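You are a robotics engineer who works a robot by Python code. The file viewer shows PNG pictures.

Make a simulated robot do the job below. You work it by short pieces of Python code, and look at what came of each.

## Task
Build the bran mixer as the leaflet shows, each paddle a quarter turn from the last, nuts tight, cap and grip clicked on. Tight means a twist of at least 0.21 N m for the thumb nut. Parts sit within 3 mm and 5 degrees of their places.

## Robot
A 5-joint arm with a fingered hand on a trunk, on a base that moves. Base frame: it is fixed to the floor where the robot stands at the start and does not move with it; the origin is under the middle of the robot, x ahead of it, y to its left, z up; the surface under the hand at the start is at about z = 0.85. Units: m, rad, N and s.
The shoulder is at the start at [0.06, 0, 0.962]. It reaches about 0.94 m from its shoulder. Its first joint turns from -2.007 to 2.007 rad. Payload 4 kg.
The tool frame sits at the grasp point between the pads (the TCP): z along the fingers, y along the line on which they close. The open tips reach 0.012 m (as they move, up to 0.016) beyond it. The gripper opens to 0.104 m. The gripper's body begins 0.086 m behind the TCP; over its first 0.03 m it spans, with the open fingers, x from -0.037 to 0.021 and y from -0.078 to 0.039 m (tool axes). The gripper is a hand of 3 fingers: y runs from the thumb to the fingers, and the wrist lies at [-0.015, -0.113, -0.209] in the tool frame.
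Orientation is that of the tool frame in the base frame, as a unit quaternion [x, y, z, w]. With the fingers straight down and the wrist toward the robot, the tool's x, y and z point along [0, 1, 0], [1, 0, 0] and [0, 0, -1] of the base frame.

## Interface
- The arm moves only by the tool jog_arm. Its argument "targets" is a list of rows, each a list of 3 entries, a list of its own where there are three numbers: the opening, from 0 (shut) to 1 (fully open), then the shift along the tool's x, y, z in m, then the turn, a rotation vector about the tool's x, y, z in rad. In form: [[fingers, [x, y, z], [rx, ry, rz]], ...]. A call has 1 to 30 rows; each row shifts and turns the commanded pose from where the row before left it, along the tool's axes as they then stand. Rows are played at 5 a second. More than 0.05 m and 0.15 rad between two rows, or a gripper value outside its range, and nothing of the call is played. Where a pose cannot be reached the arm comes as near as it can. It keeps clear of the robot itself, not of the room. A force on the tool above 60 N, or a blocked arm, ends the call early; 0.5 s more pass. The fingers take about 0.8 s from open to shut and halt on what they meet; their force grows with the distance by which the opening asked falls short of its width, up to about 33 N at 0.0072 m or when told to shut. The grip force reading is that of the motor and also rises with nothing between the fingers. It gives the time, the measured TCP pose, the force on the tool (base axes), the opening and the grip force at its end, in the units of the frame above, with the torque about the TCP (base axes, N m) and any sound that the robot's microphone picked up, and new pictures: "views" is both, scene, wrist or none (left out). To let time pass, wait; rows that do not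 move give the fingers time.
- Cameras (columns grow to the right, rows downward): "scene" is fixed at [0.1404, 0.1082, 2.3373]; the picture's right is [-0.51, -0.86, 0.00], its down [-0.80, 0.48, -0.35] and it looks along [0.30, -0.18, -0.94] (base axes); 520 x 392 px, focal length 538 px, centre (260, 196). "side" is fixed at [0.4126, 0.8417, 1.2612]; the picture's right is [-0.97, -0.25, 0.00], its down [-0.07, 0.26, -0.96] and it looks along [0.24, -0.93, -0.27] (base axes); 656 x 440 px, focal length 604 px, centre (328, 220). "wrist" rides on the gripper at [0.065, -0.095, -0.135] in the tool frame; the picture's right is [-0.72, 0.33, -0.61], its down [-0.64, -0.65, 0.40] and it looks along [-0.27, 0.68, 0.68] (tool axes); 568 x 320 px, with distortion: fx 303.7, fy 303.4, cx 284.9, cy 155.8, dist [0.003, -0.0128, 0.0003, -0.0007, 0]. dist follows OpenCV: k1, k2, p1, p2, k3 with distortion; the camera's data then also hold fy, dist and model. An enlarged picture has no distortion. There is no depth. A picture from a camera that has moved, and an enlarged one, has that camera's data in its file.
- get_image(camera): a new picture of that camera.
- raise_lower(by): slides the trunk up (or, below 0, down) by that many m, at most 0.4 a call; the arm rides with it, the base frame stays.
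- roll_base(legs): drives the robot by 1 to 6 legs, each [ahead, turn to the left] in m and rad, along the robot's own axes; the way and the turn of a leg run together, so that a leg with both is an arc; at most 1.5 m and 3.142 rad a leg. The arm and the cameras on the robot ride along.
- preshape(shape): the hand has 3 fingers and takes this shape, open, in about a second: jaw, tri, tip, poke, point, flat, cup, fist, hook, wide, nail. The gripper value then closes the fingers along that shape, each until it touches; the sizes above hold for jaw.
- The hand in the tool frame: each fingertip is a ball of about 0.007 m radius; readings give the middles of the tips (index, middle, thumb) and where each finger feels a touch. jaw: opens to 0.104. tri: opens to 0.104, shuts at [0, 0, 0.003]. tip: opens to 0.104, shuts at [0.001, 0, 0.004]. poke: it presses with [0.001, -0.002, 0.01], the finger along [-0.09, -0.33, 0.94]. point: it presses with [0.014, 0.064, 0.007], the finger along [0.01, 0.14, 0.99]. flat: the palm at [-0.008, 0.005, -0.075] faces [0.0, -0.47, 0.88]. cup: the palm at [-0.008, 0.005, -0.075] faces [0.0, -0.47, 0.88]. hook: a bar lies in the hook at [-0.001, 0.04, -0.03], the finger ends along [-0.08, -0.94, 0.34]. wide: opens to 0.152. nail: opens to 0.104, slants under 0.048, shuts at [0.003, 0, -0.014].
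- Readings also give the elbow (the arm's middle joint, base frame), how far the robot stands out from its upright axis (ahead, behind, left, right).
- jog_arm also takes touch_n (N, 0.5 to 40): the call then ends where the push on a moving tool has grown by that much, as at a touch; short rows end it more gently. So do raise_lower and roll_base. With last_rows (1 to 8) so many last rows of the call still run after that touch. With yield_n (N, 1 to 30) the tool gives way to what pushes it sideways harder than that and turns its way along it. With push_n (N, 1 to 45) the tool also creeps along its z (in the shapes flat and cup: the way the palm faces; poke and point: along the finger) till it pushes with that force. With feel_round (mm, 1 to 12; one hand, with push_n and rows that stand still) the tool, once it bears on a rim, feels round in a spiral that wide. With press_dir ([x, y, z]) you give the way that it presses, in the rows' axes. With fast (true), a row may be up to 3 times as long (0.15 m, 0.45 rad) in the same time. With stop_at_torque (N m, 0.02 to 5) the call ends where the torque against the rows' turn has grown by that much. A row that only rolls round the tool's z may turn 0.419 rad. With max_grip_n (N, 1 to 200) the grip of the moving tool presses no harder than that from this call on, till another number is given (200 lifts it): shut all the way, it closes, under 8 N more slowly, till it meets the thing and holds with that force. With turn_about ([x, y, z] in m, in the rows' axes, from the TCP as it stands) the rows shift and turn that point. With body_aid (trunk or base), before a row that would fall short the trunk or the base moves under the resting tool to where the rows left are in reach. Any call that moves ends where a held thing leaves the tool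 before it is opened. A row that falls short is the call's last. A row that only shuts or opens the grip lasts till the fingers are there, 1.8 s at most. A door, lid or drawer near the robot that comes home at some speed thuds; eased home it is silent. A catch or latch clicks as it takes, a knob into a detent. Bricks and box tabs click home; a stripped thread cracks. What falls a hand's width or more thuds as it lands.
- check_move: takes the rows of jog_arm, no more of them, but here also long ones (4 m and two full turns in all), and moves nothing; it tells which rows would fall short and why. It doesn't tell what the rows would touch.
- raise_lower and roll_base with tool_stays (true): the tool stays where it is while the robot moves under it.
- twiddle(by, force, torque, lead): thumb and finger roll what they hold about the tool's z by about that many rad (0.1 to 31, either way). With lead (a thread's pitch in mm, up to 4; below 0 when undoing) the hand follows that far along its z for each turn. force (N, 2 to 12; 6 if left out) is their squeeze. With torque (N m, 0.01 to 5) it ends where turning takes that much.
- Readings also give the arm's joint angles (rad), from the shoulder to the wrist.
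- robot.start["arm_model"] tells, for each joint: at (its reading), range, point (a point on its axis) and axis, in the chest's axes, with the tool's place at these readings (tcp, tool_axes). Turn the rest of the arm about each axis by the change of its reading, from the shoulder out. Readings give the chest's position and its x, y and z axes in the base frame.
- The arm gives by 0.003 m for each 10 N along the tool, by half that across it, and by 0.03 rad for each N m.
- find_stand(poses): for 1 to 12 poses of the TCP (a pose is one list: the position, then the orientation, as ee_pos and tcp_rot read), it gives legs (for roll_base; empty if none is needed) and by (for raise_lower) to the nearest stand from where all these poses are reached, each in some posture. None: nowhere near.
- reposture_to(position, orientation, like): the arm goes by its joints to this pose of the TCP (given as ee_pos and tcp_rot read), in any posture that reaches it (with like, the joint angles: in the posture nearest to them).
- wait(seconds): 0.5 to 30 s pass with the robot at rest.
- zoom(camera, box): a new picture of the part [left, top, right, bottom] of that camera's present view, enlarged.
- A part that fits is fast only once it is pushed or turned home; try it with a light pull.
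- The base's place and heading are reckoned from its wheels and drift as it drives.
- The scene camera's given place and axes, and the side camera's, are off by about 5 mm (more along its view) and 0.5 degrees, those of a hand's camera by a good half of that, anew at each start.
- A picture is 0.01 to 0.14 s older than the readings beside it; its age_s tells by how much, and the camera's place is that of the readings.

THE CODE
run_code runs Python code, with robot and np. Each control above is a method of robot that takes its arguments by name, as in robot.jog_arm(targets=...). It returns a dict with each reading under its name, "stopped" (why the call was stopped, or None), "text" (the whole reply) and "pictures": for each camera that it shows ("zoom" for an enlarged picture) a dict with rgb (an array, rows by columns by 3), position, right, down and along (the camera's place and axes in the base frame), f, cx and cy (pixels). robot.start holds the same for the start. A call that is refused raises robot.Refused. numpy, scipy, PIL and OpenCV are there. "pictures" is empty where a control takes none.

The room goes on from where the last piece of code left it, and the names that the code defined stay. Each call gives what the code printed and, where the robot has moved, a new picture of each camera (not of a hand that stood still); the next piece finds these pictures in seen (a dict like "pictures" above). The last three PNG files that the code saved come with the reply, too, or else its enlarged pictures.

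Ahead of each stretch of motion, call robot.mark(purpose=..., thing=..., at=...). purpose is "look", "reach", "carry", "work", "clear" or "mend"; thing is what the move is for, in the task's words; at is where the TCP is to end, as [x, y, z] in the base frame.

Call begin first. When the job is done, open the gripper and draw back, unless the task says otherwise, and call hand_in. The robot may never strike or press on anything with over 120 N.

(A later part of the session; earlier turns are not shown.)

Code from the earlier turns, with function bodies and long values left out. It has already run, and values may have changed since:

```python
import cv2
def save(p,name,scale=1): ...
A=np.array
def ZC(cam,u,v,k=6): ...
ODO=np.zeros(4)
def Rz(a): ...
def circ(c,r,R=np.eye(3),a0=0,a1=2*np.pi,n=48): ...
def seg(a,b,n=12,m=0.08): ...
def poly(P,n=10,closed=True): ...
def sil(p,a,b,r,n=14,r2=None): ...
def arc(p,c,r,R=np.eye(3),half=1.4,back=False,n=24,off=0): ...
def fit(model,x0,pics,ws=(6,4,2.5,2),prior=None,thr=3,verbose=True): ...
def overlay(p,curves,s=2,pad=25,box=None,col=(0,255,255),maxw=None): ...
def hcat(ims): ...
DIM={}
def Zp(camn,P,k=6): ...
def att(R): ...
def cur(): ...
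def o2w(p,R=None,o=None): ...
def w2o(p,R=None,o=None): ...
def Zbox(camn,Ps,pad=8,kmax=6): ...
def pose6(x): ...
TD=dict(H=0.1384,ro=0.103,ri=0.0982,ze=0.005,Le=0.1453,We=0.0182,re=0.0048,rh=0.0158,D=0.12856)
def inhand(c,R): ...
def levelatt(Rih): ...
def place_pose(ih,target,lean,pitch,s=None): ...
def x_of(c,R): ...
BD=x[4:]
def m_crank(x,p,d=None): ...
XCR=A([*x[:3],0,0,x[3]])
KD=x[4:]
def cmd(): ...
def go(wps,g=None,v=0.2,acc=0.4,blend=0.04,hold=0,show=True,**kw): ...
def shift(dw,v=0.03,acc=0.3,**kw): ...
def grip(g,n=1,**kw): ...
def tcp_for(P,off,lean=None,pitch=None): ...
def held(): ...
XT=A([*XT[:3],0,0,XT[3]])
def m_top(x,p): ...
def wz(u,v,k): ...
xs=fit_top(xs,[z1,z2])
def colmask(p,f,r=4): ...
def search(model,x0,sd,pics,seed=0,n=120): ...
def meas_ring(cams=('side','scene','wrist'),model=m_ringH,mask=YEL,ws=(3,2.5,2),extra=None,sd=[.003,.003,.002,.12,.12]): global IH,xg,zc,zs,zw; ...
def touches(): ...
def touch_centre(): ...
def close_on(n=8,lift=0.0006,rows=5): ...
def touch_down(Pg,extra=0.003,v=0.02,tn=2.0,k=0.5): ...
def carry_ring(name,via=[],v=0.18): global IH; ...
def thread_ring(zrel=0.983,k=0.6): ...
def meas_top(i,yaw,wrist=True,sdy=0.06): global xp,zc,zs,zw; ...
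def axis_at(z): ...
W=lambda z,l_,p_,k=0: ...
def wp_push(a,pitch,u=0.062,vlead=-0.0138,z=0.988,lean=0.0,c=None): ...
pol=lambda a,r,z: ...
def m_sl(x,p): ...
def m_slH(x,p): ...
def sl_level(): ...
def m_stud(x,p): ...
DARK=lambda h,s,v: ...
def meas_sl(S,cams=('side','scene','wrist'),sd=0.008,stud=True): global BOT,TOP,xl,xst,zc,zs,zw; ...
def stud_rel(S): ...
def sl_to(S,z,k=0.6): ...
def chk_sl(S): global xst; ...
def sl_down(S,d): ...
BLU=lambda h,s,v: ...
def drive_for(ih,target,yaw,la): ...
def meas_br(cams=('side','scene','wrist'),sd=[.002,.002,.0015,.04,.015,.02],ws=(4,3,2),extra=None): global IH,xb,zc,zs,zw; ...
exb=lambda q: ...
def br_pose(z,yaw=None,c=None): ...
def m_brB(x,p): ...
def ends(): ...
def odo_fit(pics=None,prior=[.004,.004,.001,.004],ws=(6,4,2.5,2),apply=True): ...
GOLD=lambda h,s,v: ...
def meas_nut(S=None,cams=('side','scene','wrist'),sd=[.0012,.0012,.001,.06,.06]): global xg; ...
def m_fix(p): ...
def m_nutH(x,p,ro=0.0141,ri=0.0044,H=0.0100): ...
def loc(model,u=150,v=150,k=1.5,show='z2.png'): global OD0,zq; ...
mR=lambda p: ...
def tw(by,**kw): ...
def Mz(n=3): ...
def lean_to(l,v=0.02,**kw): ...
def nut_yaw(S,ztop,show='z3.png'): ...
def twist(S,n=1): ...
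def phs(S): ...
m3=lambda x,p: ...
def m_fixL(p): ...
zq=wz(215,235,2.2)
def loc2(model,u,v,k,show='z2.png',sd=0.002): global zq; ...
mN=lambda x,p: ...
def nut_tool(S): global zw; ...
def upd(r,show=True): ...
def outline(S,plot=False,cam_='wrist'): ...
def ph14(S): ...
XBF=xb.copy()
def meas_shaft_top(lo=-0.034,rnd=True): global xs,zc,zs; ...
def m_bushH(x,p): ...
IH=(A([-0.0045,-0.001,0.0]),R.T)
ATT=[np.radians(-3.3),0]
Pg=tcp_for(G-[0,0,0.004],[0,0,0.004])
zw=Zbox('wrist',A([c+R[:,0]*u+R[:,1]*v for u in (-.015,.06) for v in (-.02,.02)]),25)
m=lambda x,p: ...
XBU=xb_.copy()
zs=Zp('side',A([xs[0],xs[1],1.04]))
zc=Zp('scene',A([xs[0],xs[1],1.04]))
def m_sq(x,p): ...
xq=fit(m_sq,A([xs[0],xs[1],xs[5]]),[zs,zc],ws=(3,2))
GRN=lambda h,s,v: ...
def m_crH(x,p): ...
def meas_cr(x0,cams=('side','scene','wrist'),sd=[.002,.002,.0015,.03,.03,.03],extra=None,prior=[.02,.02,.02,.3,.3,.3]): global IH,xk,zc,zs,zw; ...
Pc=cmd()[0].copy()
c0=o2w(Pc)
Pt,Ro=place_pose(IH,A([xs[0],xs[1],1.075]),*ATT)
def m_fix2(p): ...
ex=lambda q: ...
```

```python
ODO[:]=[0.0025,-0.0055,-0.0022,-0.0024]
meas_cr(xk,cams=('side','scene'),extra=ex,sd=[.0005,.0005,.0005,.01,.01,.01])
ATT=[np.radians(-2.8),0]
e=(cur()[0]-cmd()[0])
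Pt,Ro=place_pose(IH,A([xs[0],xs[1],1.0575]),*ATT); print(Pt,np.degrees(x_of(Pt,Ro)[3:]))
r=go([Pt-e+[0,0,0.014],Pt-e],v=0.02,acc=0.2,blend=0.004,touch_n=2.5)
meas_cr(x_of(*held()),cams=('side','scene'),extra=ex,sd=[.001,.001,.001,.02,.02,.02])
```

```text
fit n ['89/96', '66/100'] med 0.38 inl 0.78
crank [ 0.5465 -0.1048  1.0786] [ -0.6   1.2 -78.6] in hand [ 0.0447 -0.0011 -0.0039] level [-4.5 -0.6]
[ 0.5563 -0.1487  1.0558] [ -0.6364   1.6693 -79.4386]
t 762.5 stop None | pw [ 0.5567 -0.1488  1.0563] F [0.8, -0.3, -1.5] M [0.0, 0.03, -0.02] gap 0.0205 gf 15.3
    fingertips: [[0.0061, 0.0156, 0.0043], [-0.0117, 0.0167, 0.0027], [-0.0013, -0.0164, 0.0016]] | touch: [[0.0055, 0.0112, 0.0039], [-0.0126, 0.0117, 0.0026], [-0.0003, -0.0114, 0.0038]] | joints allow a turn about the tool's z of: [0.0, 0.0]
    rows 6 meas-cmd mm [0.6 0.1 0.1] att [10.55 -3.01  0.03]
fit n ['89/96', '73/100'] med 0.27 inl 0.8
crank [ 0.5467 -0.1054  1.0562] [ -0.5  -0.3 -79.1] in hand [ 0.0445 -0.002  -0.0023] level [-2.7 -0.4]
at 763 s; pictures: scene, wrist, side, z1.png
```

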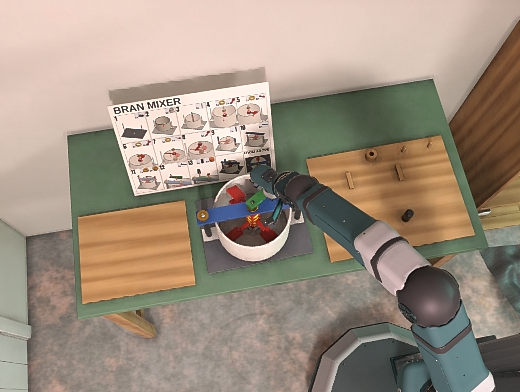

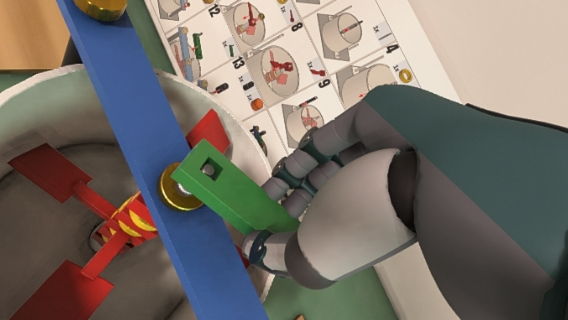

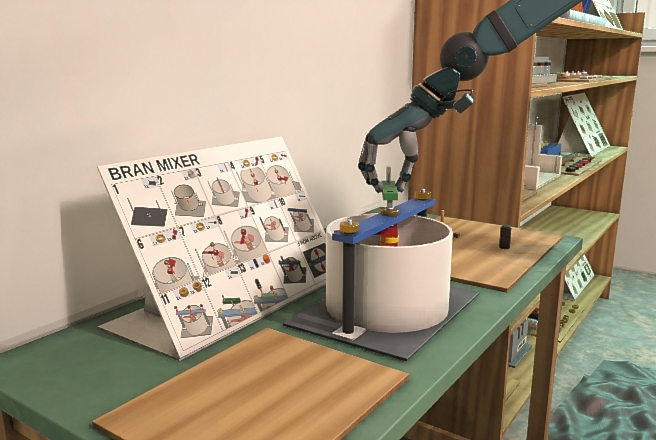

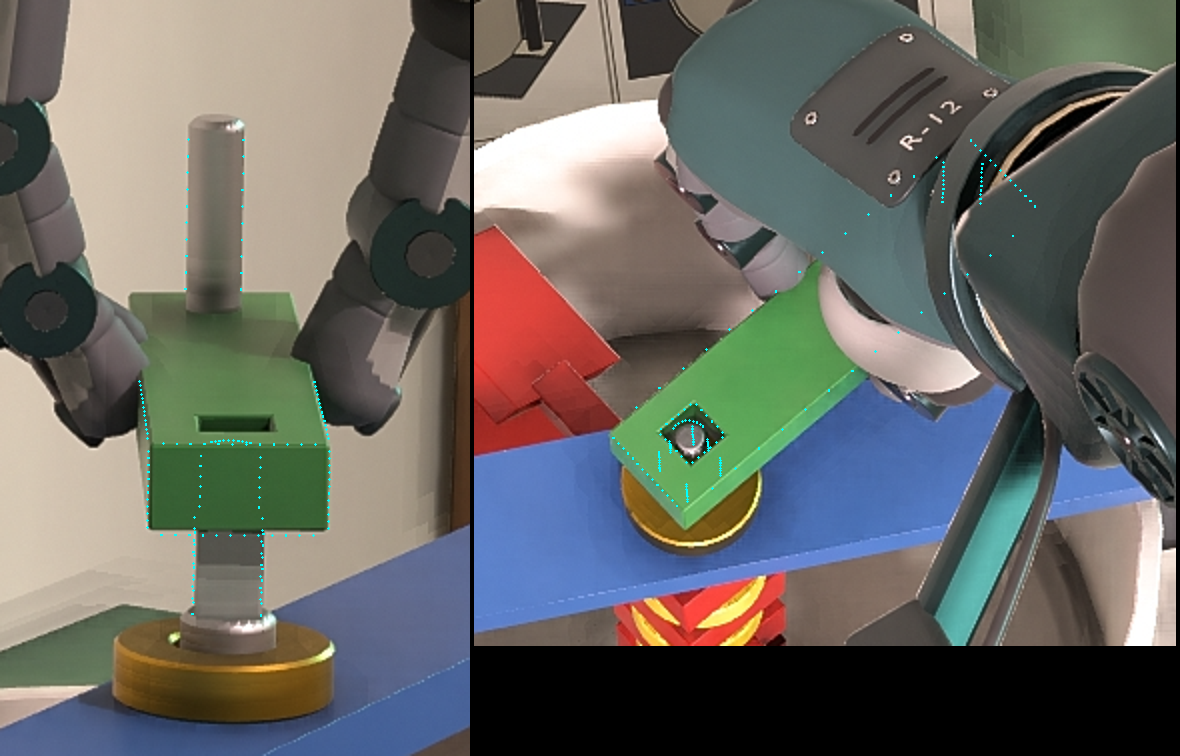

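```python
p,R=cmd(); P0=o2w(p)+[0.0005,0.0006,0]
r=go([P0+[0,0,-0.0005],P0+[0,0,-0.016]],v=0.012,acc=0.2,blend=0.001,touch_n=3)
meas_cr(x_of(*held()),cams=('side','scene'),extra=ex,sd=[.001,.001,.002,.03,.03,.02])
```

```text
t 764.5 stop None | pw [ 0.5571 -0.1486  1.0403] F [-0.5, -0.7, -0.2] M [0.0, -0.01, -0.01] gap 0.0205 gf 15.8
    fingertips: [[0.0061, 0.0156, 0.0043], [-0.0117, 0.0167, 0.0027], [-0.0013, -0.0164, 0.0016]] | touch: [[0.0066, 0.0115, 0.0038], [-0.0113, 0.0119, 0.0024], [0.0003, -0.0119, 0.002]] | joints allow a turn about the tool's z of: [0.0, 0.0]
    rows 8 meas-cmd mm [ 0.5 -0.3  0.2] att [10.55 -2.85  0.02]
fit n ['86/96', '69/100'] med 0.33 inl 0.76
crank [ 0.5471 -0.104   1.043 ] [ -0.4   2.7 -79.2] in hand [ 0.0455 -0.0018 -0.0049] level [-5.6 -0.4]
at 765 s; pictures: scene, wrist, side, z1.png
```

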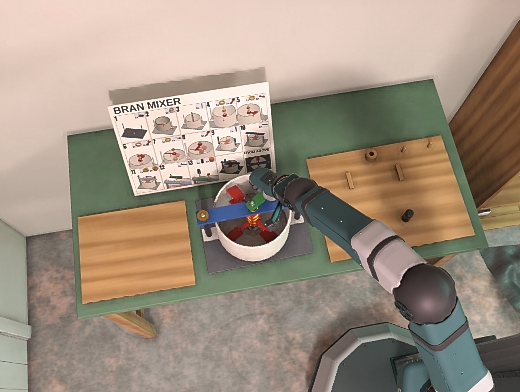

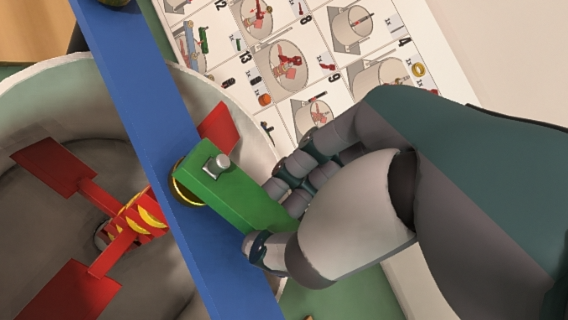

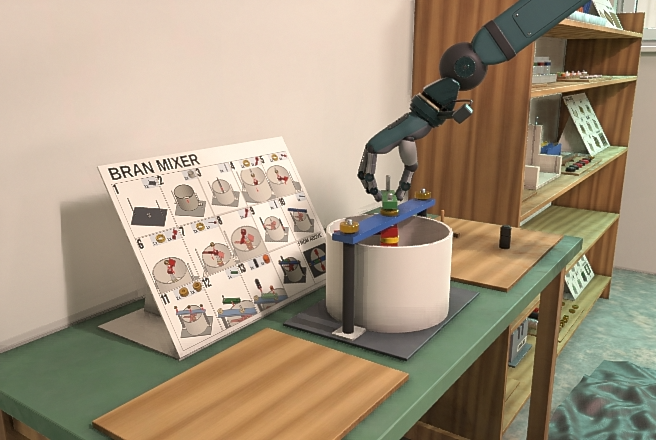

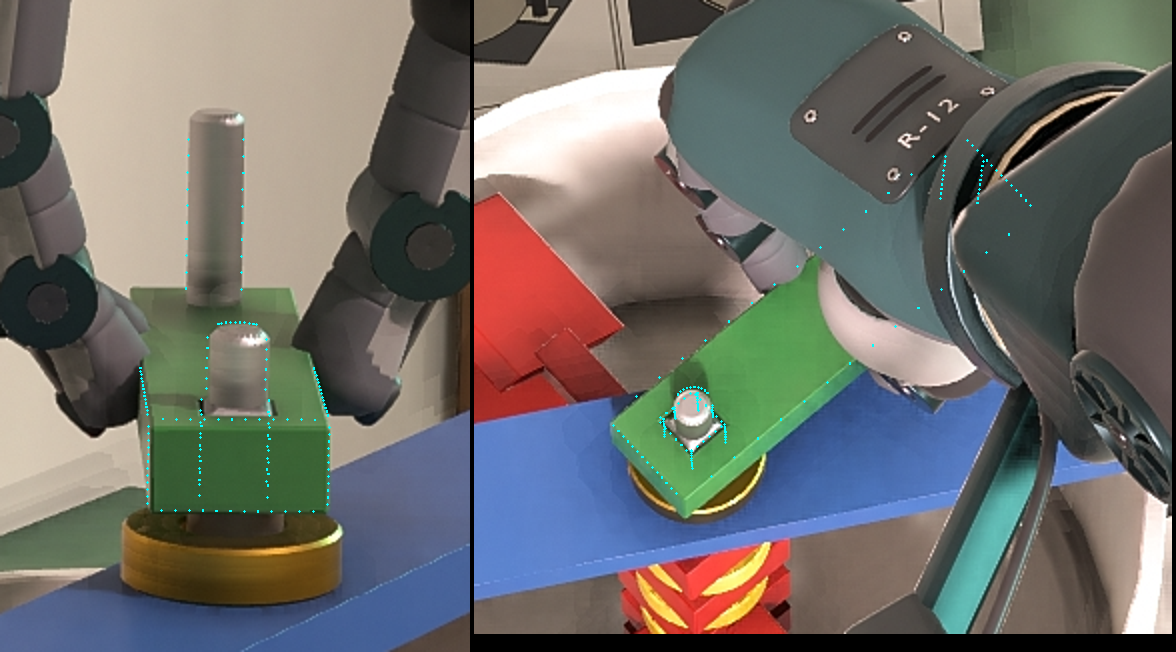

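```python
z1=ZC('side',255,300,6); z2=ZC('side',505,238,6); z3=Zp('scene',A([0.3432,-0.4914,0.89])); z4=Zp('scene',A([0.4887,-0.3075,0.87]))
save(hcat([cv2.resize(z1['rgb'],None,fx=1.6,fy=1.6,interpolation=cv2.INTER_CUBIC),z2['rgb']]),'z1.png'); save(hcat([z3['rgb'],z4['rgb']]),'z2.png')
z5=wz(262,88,5); save(cv2.resize(z5['rgb'],None,fx=2,fy=2,interpolation=cv2.INTER_CUBIC),'z3.png')
print({k:DIM[k] for k in DIM if k in('cap','grip','bush')})
```

```text
{'bush': array([ 0.3473, -0.3441,  0.8756,  0.0146,  0.0068])}
at 765 s; pictures: z1.png, z2.png, z3.png
```

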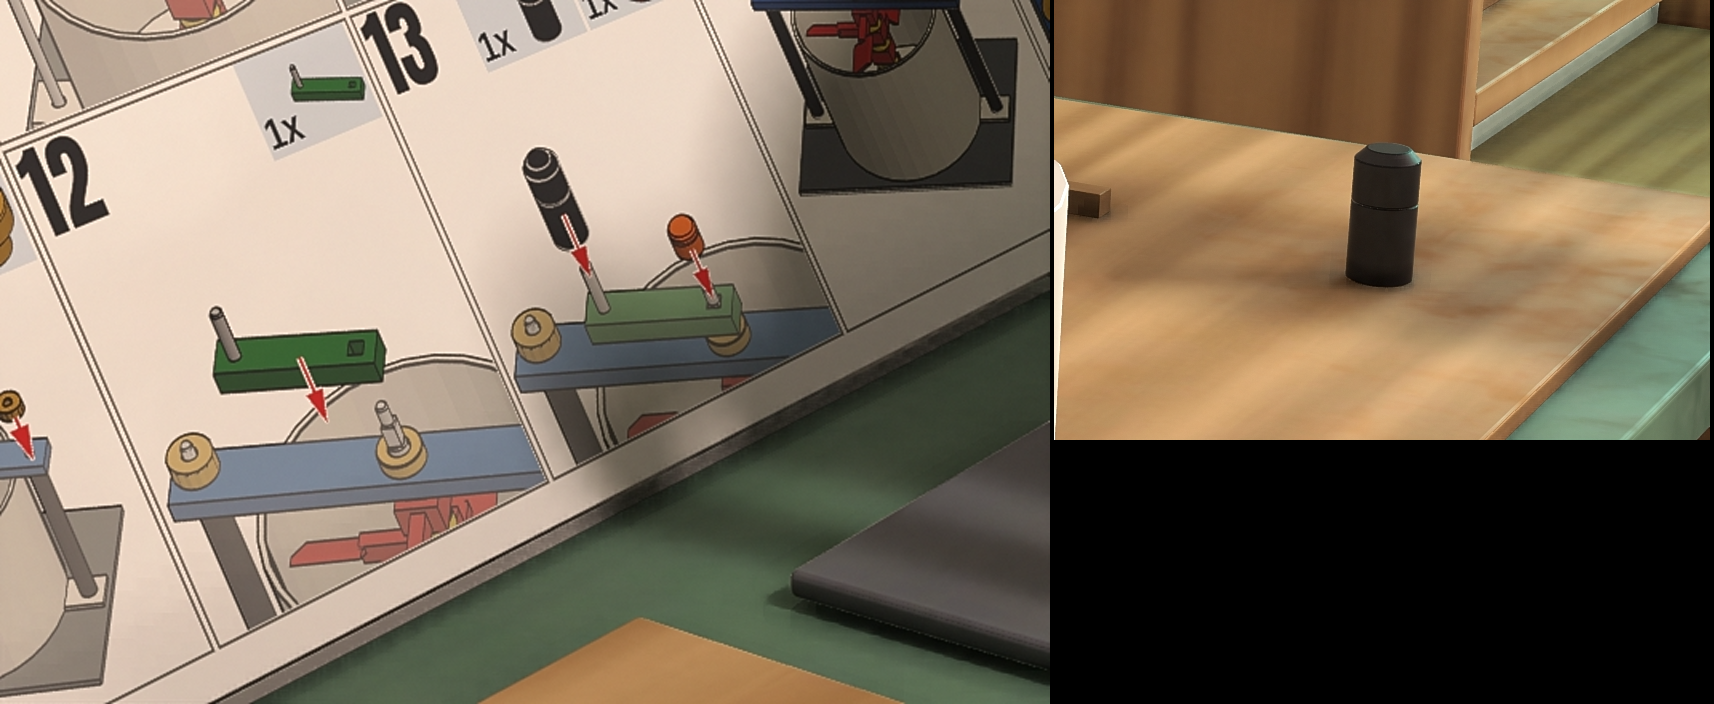

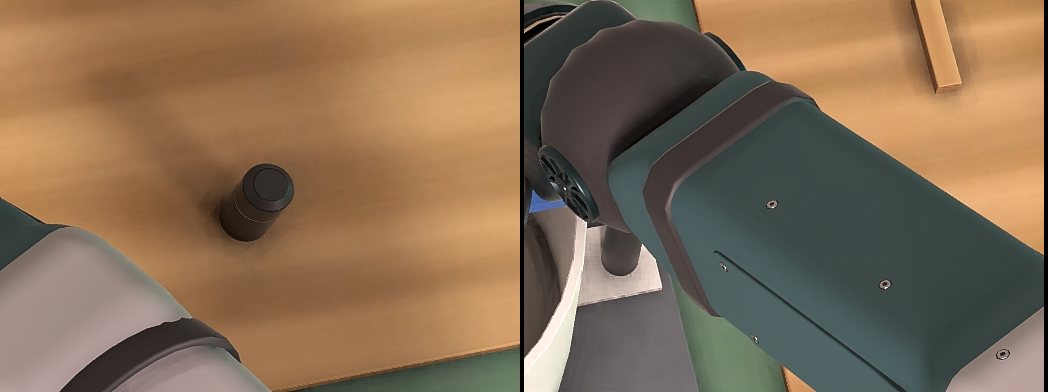

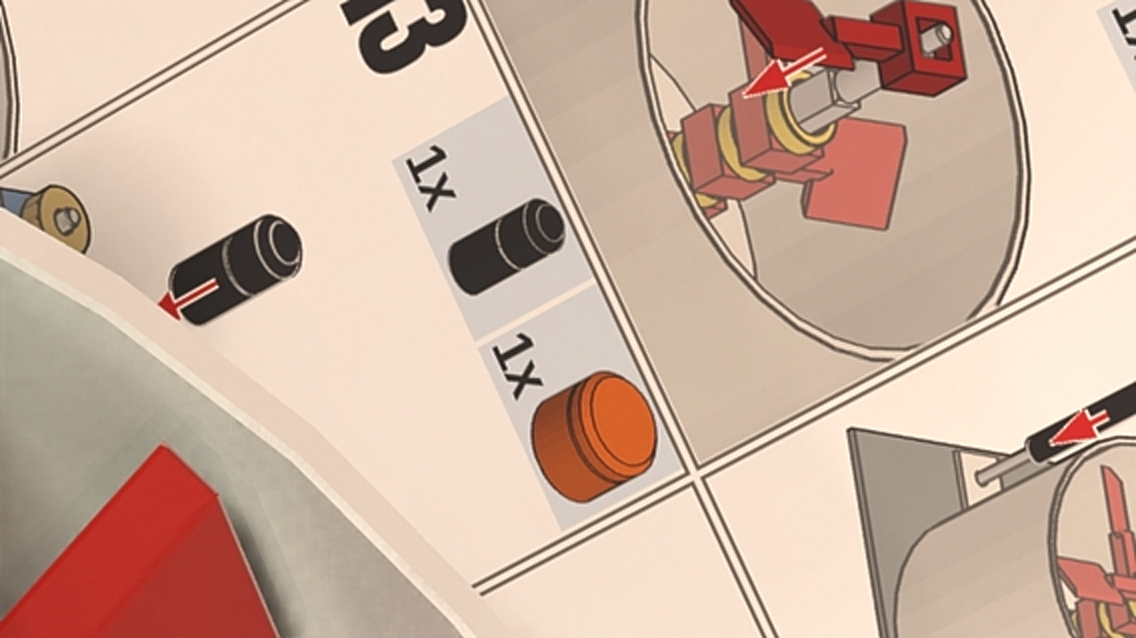

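```python
c0=o2w(cmd()[0]); e=att(cmd()[1])
robot.mark(purpose='clear',thing='crank',at=[float(a) for a in w2o(c0+[0,0,0.06])])
r=grip(0.35,2,show=False)
ODO_A=ODO.copy(); Pc=cmd()[0].copy(); ODO[:]=[0.0007,-0.0050,-0.0018,-0.004]; c0=o2w(Pc)
CAP=A([0.4887,-0.3075,0.8728]); ATT=[0,0]
Pg=tcp_for(A([CAP[0],CAP[1],0.869]),[-0.003,-0.001,0]); print(Pg)
robot.mark(purpose='reach',thing='cap',at=[float(a) for a in w2o(Pg)])
r=go([dict(p=c0+[0,0,0.075],lean=e[1]),A([0.50,-0.315,1.105]),Pg+[0,-0.012,0.12],Pg+[0,0,0.035]],g=0.33,v=0.22,acc=0.35,blend=0.045,hold=1)
ih=IH
meas_cr(xk,cams=('side','scene'),extra=ex,sd=[.001,.001,.001,.03,.03,.03])
ORG=lambda h,s,v:(h>3)&(h<16)&(s>170)
def m_cap(x,p):
    c,R=pose6([*x[:5],0]); ro=0.010; Hc=0.0155
    out=[circ(c-R[:,2]*0.0015,ro,R)]+sil(p,c-R[:,2]*.003,c-R[:,2]*.0145,ro,n=10)+[arc(p,c-R[:,2]*Hc,ro,R,half=1.3)]
    return out
zw=Zbox('wrist',A([CAP+[0,0,.003],CAP-[0,0,.016]]),30); zw['wk']=2
save(hcat([zw['rgb'],overlay(zw,m_cap([*CAP,0,0],zw),s=1,box='all')]),'z2.png')
```

```text
[ 0.4901 -0.3047  0.869 ]
t 768.8 stop None | pw [ 0.4915 -0.3061  0.9039] F [0.6, -0.3, 0.6] M [-0.02, -0.03, 0.03] gap 0.0354 gf 0.1
    fingertips: [[0.0056, 0.0248, 0.0036], [-0.0106, 0.0235, 0.0032], [-0.0005, -0.0254, 0.0025]] | joints allow a turn about the tool's z of: [0.0, 0.0]
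    rows 14 meas-cmd mm [ 1.3 -1.4 -0.1] att [-8.6   0.07  0.09]
fit n ['86/96', '94/100'] med 0.31 inl 0.83
crank [ 0.5475 -0.1059  1.0432] [ -0.8   5.1 -80.1] in hand [ 0.2066  0.0245 -0.139 ] level [-4.5 -2.3]
at 769 s; pictures: scene, wrist, side, z1.png, z2.png
```

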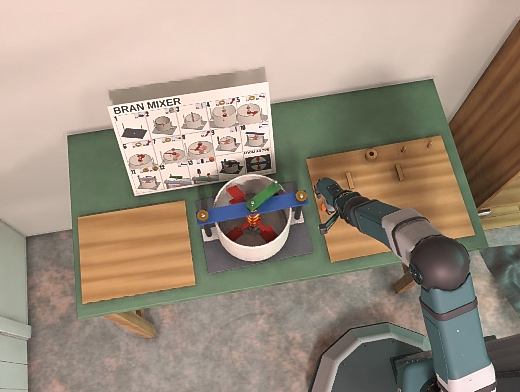

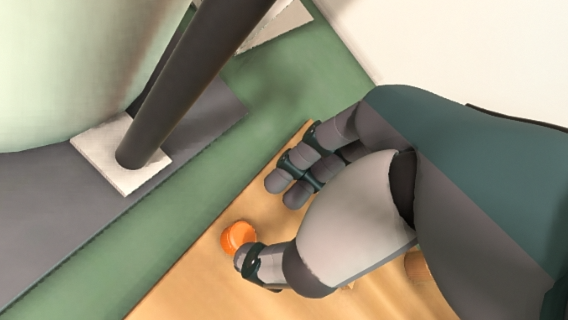

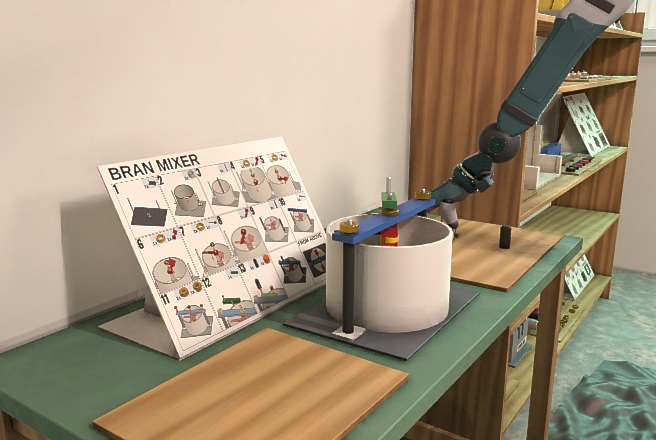

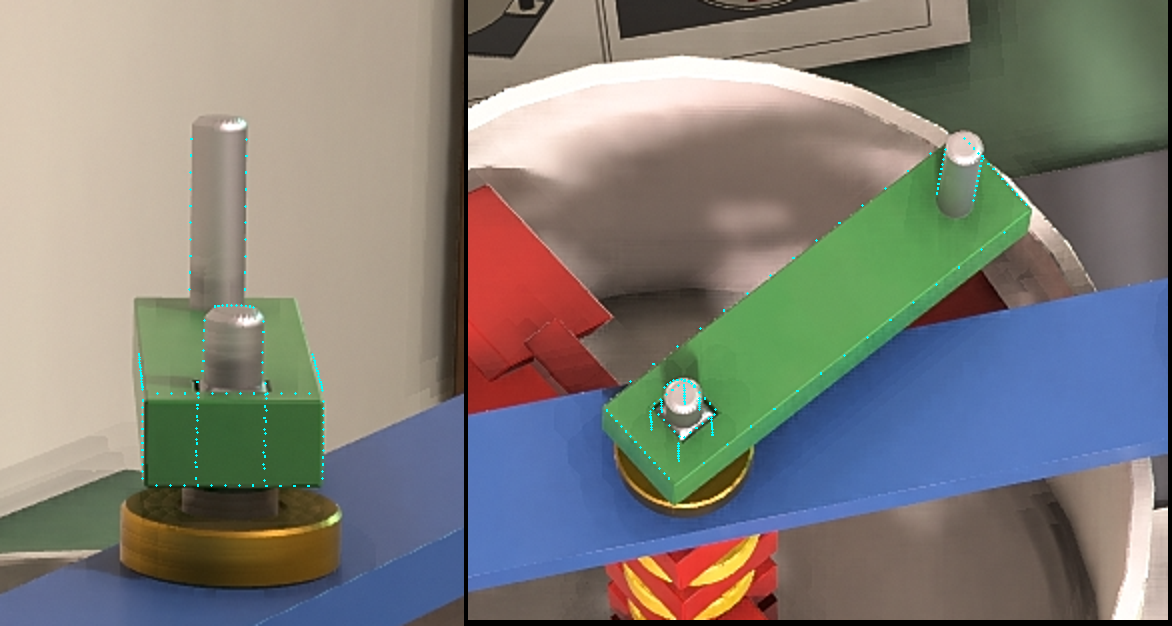

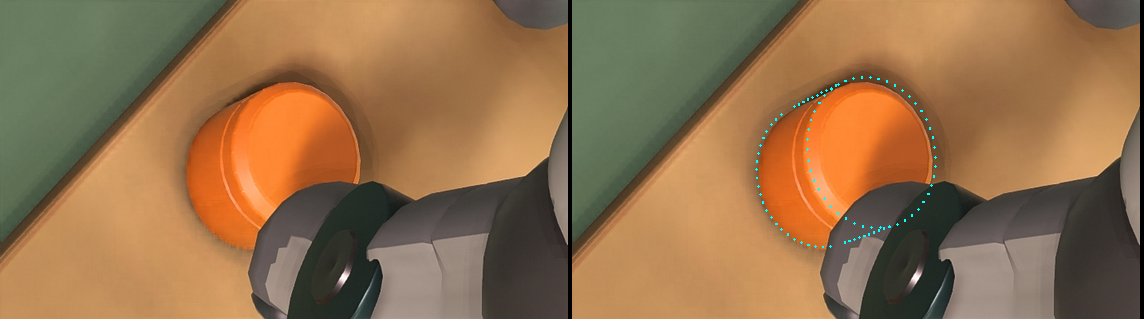

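```python
XK0=xk.copy()
r=touch_down(Pg,extra=0.003,v=0.04,k=0.8)
r=close_on(12)
print(touches())
try: print(touch_centre())
except Exception as e: print(e)
zw=Zbox('wrist',A([CAP+[0,0,.003],CAP-[0,0,.016]]),40); zw['wk']=2
save(hcat([zw['rgb'],overlay(zw,m_cap([*CAP,0,0],zw),s=1,box='all')]),'z2.png')
```

```text
t 771.1 stop stopped in row 6: the force on the tool changed by as much as was asked; the commanded pose now lies on the row's line, as far along as the tool got | pw [ 0.4895 -0.3028  0.8691] F [0.7, 0.2, 0.9] M [0.01, -0.05, 0.07] gap 0.0354 gf 0.2
    fingertips: [[0.0056, 0.0248, 0.0036], [-0.0106, 0.0235, 0.0032], [-0.0005, -0.0254, 0.0025]] | touch: [[0.0074, 0.025, 0.0118], -, -] | joints allow a turn about the tool's z of: [0.0, 0.0] | stopped in row 6: the force on the tool changed by as much as was asked; the commanded pose now lies on the row's line, as far along as the tool got
    rows 6 meas-cmd mm [0.1 0.5 0.6] att [-8.03  0.15  0.17]
t 773.2 stop None | pw [ 0.4895 -0.3028  0.8694] F [0.1, 0.0, -0.1] M [0.01, 0.0, -0.03] gap 0.012 gf 8.6
    mean force: [-0.05, -0.03, 0.26] | fingertips: [[0.0056, 0.006, 0.0029], [-0.0114, 0.0128, 0.0047], [0.0008, -0.0122, 0.0023]] | touch: [[0.0, 0.0044, 0.002], [-0.0096, 0.0097, 0.0027], [-0.0017, -0.0072, 0.0027]] | joints allow a turn about the tool's z of: [0.0, 0.0]
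    rows 6 meas-cmd mm [0.1 0.5 0.3] att [-8.03  0.06  0.25]
[array([0.    , 0.0044, 0.002 ]), array([-0.0096,  0.0097,  0.0027]), array([-0.0017, -0.0072,  0.0027])]
(array([-0.0088, -0.0002,  0.0025]), np.float64(0.00996250975751993))
at 773 s; pictures: scene, wrist, side, z2.png
```

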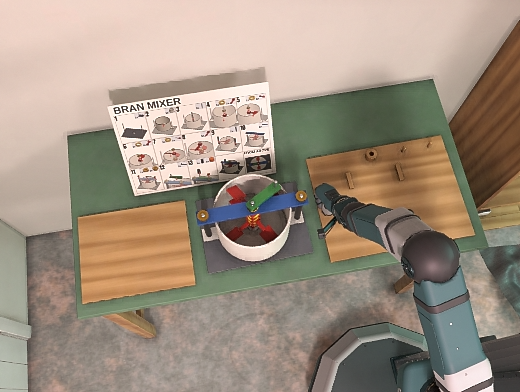

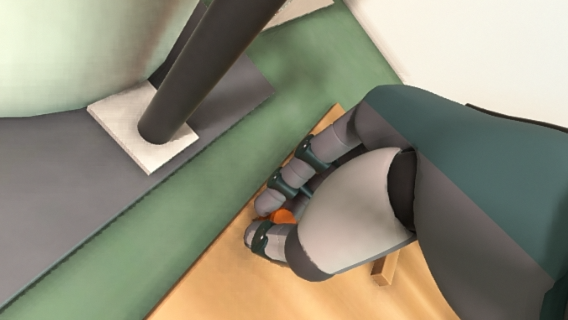

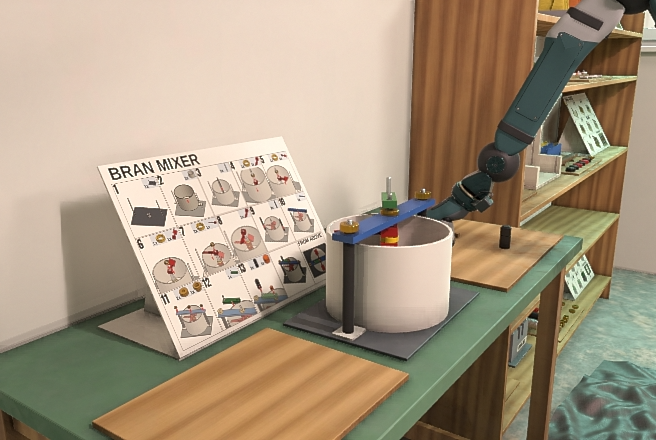

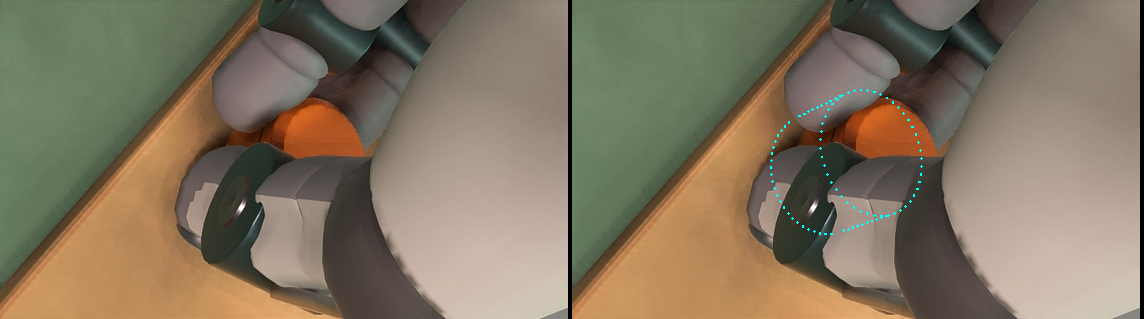

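```python
tc,_=touch_centre(); c,R=o2w(*cur()); CAP2=c+R@A([tc[0],tc[1],0]); print(CAP2)
robot.mark(purpose='mend',thing='cap',at=[float(a) for a in w2o(c+R@A([-0.0075,0,0]))])
r=grip(0.30,2,show=False)
d=R@A([tc[0]+0.0013,tc[1],0]); d[2]=0.0004
r=shift(d,v=0.02,hold=1)
c,R=o2w(*cur()); print('cap in tool (from touches)',R.T@(CAP2-c))
def m_cap(x,p):
    c,R=pose6([*x[:5],0]); ro=0.0098; Hc=0.0155
    out=[arc(p,c-R[:,2]*0.0015,ro-0.0005,R,back=True,half=1.3)]+sil(p,c-R[:,2]*.003,c-R[:,2]*.0145,ro,n=10)+[arc(p,c-R[:,2]*Hc,ro,R,half=1.3)]
    return out
zw=Zbox('wrist',A([CAP2*[1,1,0]+[0,0,.875],CAP2*[1,1,0]+[0,0,.857]]),40); zw['wk']=2; colmask(zw,ORG,5)
m=lambda x,p:m_cap([x[0],x[1],0.8728,0,0],p)
x=search(m,CAP2[:2],[.002,.002],[zw],n=50); x=fit(m,x,[zw],ws=(3,2)); print('cap in tool (picture)',R.T@(A([*x,0.866])-c))
save(hcat([zw['rgb'],overlay(zw,m(x,zw),s=1,box='all')]),'z2.png')
```

```text
[ 0.488  -0.3115  0.8694]
t 775.7 stop None | pw [ 0.489  -0.3111  0.8694] F [0.7, 0.0, -0.1] M [-0.05, -0.01, 0.0] gap 0.033 gf 0.1
    fingertips: [[0.0044, 0.0219, 0.0038], [-0.0112, 0.0229, 0.0045], [0.0002, -0.0239, 0.0018]] | joints allow a turn about the tool's z of: [0.0, 0.0]
    rows 4 meas-cmd mm [ 1.  -0.5 -0.1] att [-8.76 -0.26  0.22]
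cap in tool (from touches) [-0.0005 -0.001   0.    ]
fit n ['68/68'] med 0.43 inl 0.84
cap in tool (picture) [-0.0007 -0.0017  0.0034]
at 776 s; pictures: scene, wrist, side, z2.png
```

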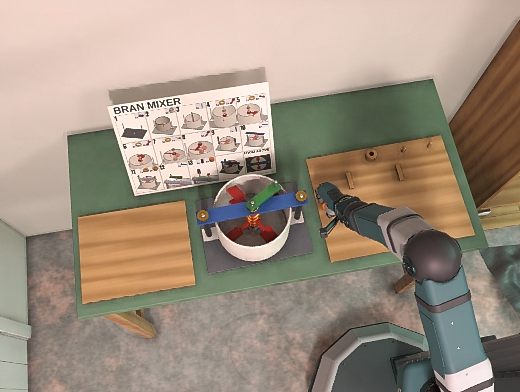

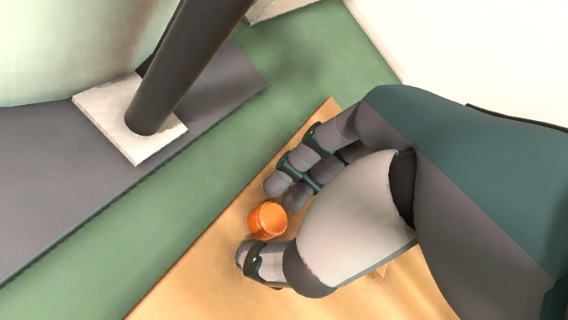

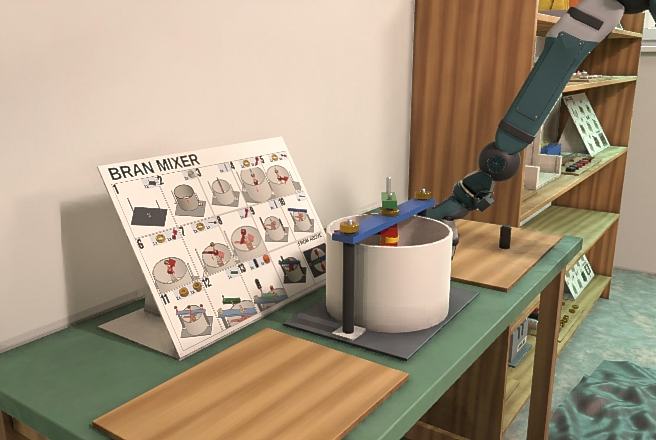

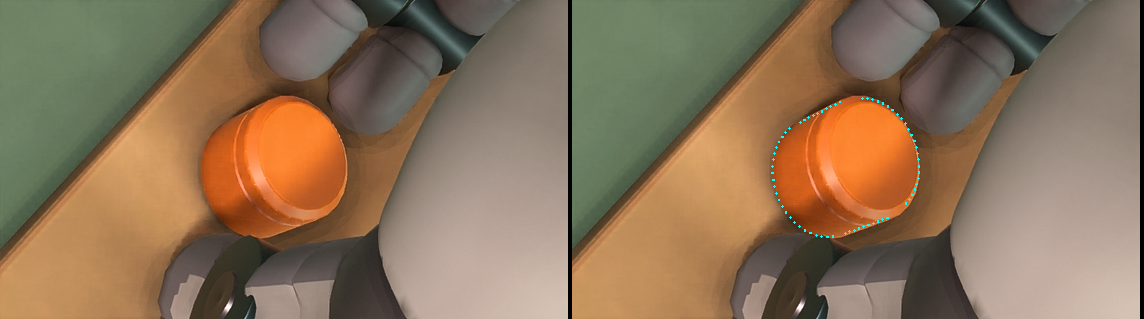

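```python
r=close_on(12,lift=0.0)
print(touches())
try: print(touch_centre())
except Exception as e: print(e)
zw=Zbox('wrist',A([CAP2*[1,1,0]+[0,0,.875],CAP2*[1,1,0]+[0,0,.857]]),40); zw['wk']=2
save(hcat([zw['rgb'],overlay(zw,m(x,zw),s=1,box='all')]),'z2.png')
```

```text
t 778.0 stop None | pw [ 0.489  -0.3111  0.8694] F [-0.3, 0.0, 0.1] M [0.03, -0.04, 0.01] gap 0.0127 gf 8.6
    mean force: [0.0, -0.1, 0.08] | fingertips: [[0.0061, 0.0104, 0.0038], [-0.0111, 0.0111, 0.0037], [0.0014, -0.0159, 0.0024]] | touch: [[0.0039, 0.0069, 0.0024], [-0.0092, 0.0066, 0.0044], [-0.0011, -0.0112, 0.0022]] | joints allow a turn about the tool's z of: [0.0, 0.0]
    rows 6 meas-cmd mm [ 1.  -0.5 -0.1] att [-8.76 -0.26  0.22]
[array([0.0039, 0.0069, 0.0024]), array([-0.0092,  0.0066,  0.0044]), array([-0.0011, -0.0112,  0.0022])]
(array([-0.0025, -0.0011,  0.003 ]), np.float64(0.010211653679711708))
at 778 s; pictures: scene, wrist, side, z2.png
```

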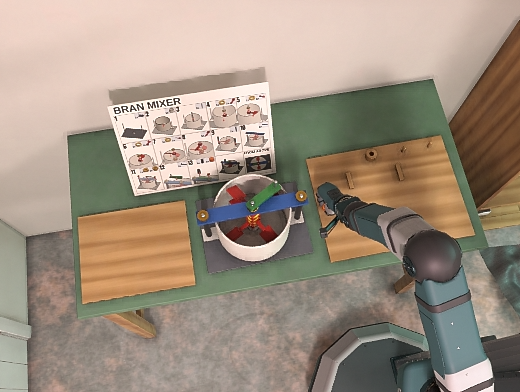

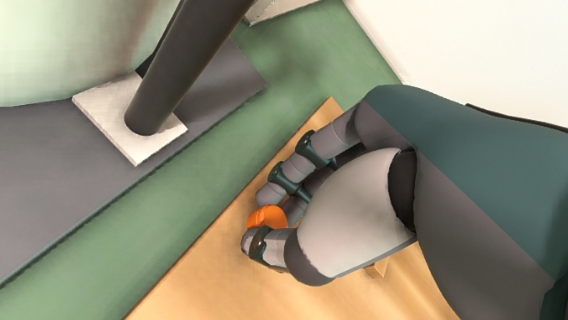

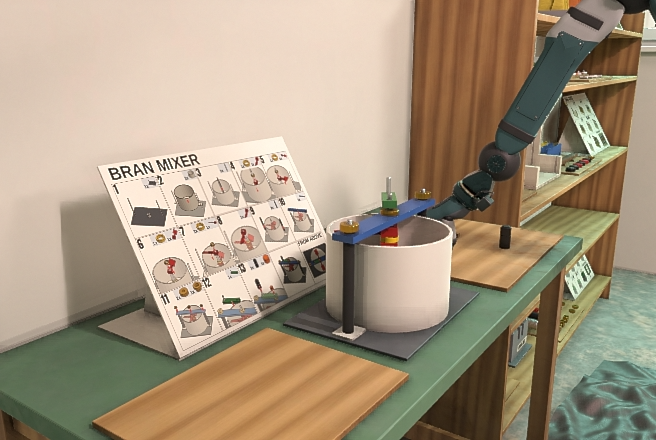

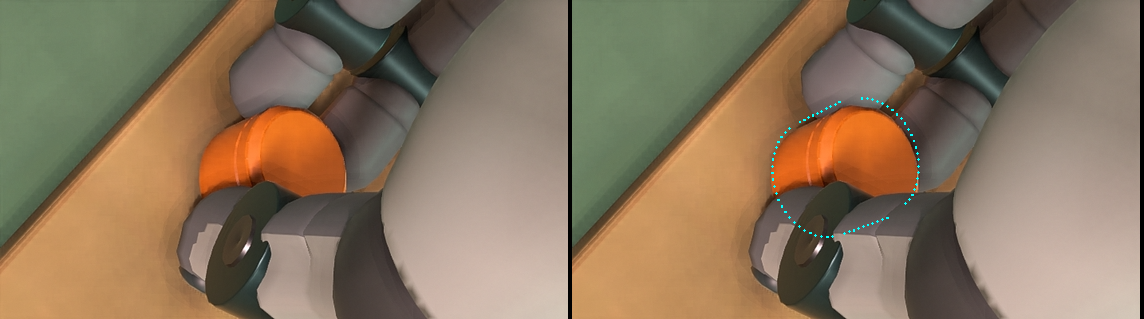

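```python
c,R=o2w(*cur()); IH=(A([-0.0025,-0.0018,-0.0034]),R.T)
Pc=cmd()[0].copy(); ODO_B=ODO.copy(); ODO[:]=[0.0025,-0.0055,-0.0022,-0.0024]; c0=o2w(Pc)
Pt,_=place_pose(IH,A([xs[0],xs[1],1.078]),0,0); print(c0,Pt)
robot.mark(purpose='carry',thing='cap',at=[float(a) for a in w2o(Pt-[0,0,0.02])])
r=go([c0+[0,-0.008,0.12],c0+[0,0,0.235],Pt+[-0.003,-0.01,0.03],Pt],v=0.22,acc=0.35,blend=0.045,hold=1)
print(touch_centre())
def m_capH(x,p):
    c,R=pose6([*x[:5],0]); ro=0.0098; Hc=0.0157
    out=[arc(p,c-R[:,2]*0.0005,ro-0.001,R,back=True,half=1.2),arc(p,c-R[:,2]*Hc,ro,R,half=1.3)]+sil(p,c-R[:,2]*.003,c-R[:,2]*.0145,ro,n=10)
    if p['cam']=='side': out.append(arc(p,c-R[:,2]*0.0057,ro,R,half=0.9,n=10))
    return out
meas_ring(model=m_capH,mask=ORG,extra=ex,sd=[.002,.002,.0015,.04,.04])
```

```text
[ 0.49   -0.3112  0.8691] [ 0.5485 -0.1021  1.0746]
t 781.5 stop None | pw [ 0.5491 -0.103   1.0753] F [-0.3, 0.6, -0.8] M [-0.04, -0.01, 0.0] gap 0.0119 gf 8.9
    fingertips: [[0.0061, 0.0104, 0.0038], [-0.0111, 0.0111, 0.0037], [-0.0002, -0.0158, 0.0022]] | touch: [[0.0027, 0.0072, 0.0033], [-0.0088, 0.0074, 0.004], [-0.0007, -0.0101, 0.0023]] | joints allow a turn about the tool's z of: [0.0, 0.0]
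    rows 15 meas-cmd mm [ 0.6 -1.   0.7] att [10.55  0.07 -0.09]
(array([-0.0032, -0.0006,  0.0032]), np.float64(0.009794288087363637))
fit n ['26/78', '9/68', '43/68'] med 0.42 inl 0.72
part [ 0.5483 -0.1046  1.0766] tilt [2.1 8.1] in hand [-0.0014 -0.001  -0.0013] level [-3.4 -7.7]
at 781 s; pictures: scene, wrist, side, z1.png
```

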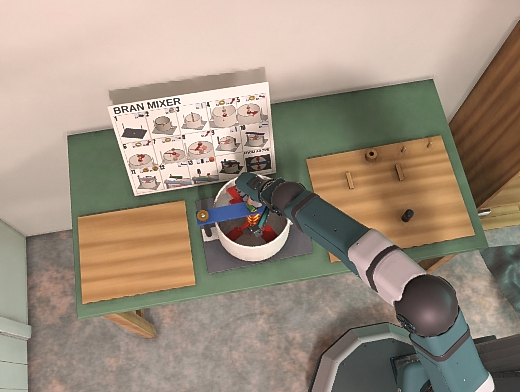

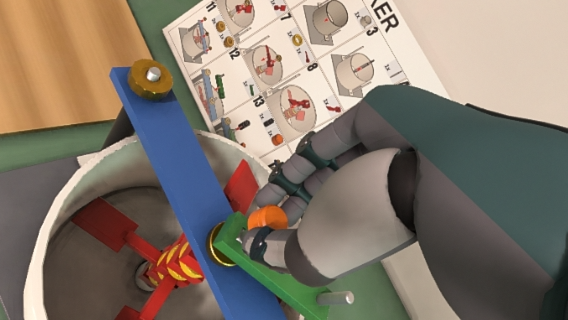

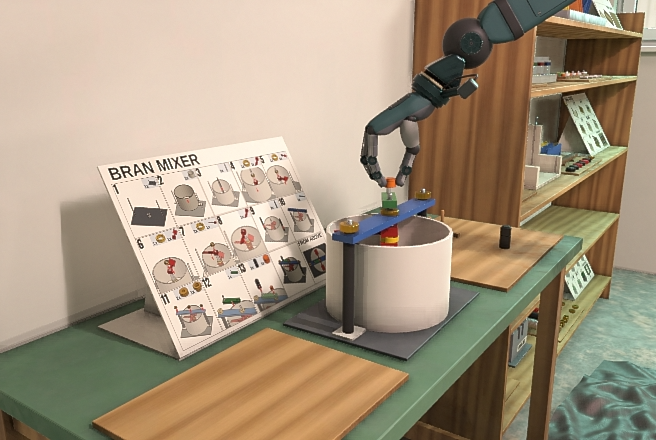

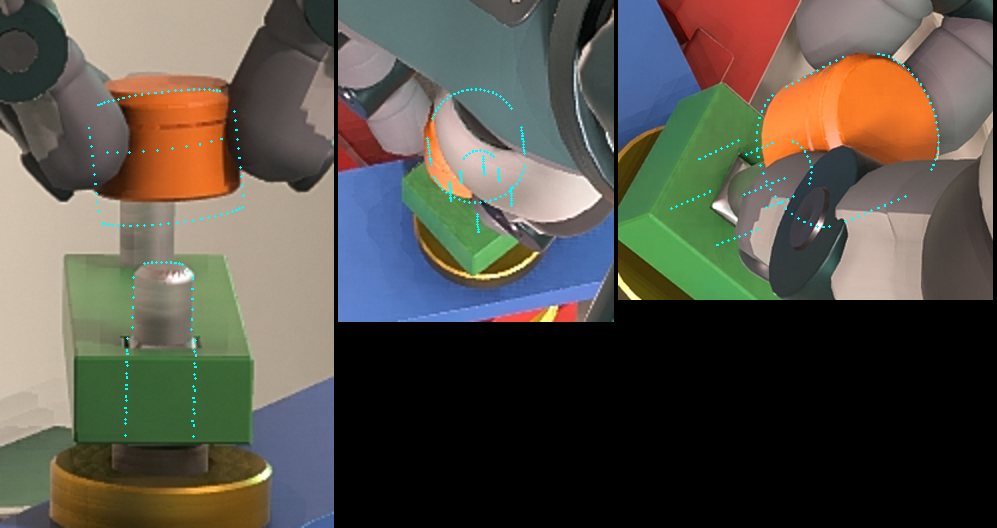

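```python
def m_fix3(p):
    c,R=pose6(XBF); Lh,Wh=BD[:2]; e=lambda u,v,w=0:c+R@A([u,v,w]); cb=A([XBU[0],XBU[1],1.0259])
    out=[seg(e(0.11,-Wh),e(0.04,-Wh),24),seg(e(Lh,Wh),e(-0.04,Wh),40),seg(e(Lh,Wh,-0.0105),e(-0.04,Wh,-0.0105),40),seg(e(Lh,Wh),e(Lh,0),10),arc(p,cb,0.0143,half=1.0,n=16),arc(p,cb-[0,0,0.0078],0.0147,half=0.9,n=16)]
    ck,Rk=pose6(XK0); a,b,W2,hh,D=KD; k=lambda u,v,w=0:ck+Rk@A([u,v,w])
    out+=[seg(k(-a,W2),k(-a,-W2),14),seg(k(-a,-W2),k(0.07,-W2),24),seg(k(-a,-W2,-.012),k(0.07,-W2,-.012),24),seg(k(-a,-W2),k(-a,-W2,-.012),8)]+sil(p,k(D,0,.003),k(D,0,.025),0.004,n=12)
    return out
def loc3(model,u=230,v=180,k=1.2,show='z2.png',sd=0.002):
    global zq
    zq=wz(u,v,k); zq['wk']=1.0
    m=lambda x,p:[c+A(x) for c in model(p)]; x=search(m,[0,0,0],[sd,sd,0.0007],[zq],n=60); x=fit(m,x,[zq],ws=(3,2,1.5),prior=[.01,.01,.0005])
    ODO[:3]-=x; zq['odo']=ODO.copy(); print('odo shift',(-x*1000).round(1))
    if show: save(overlay(zq,model(zq),s=2.2,box='all'),show)
loc3(m_fix3)
c,R=o2w(*cur()); IH=(A([-0.003,-0.001,-0.0036]),R.T)
meas_ring(model=m_capH,mask=ORG,extra=ex,sd=[.002,.002,.0015,.04,.04])
```

```text
fit n ['220/240'] med 0.34 inl 0.91
odo shift [0.  0.7 3. ]
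fit n ['34/78', '13/68', '38/68'] med 0.3 inl 0.82
part [ 0.5473 -0.1035  1.0801] tilt [1.3 3.2] in hand [-0.0009 -0.0021 -0.0018] level [-1.7 -3. ]
at 781 s; pictures: z2.png, z1.png
```

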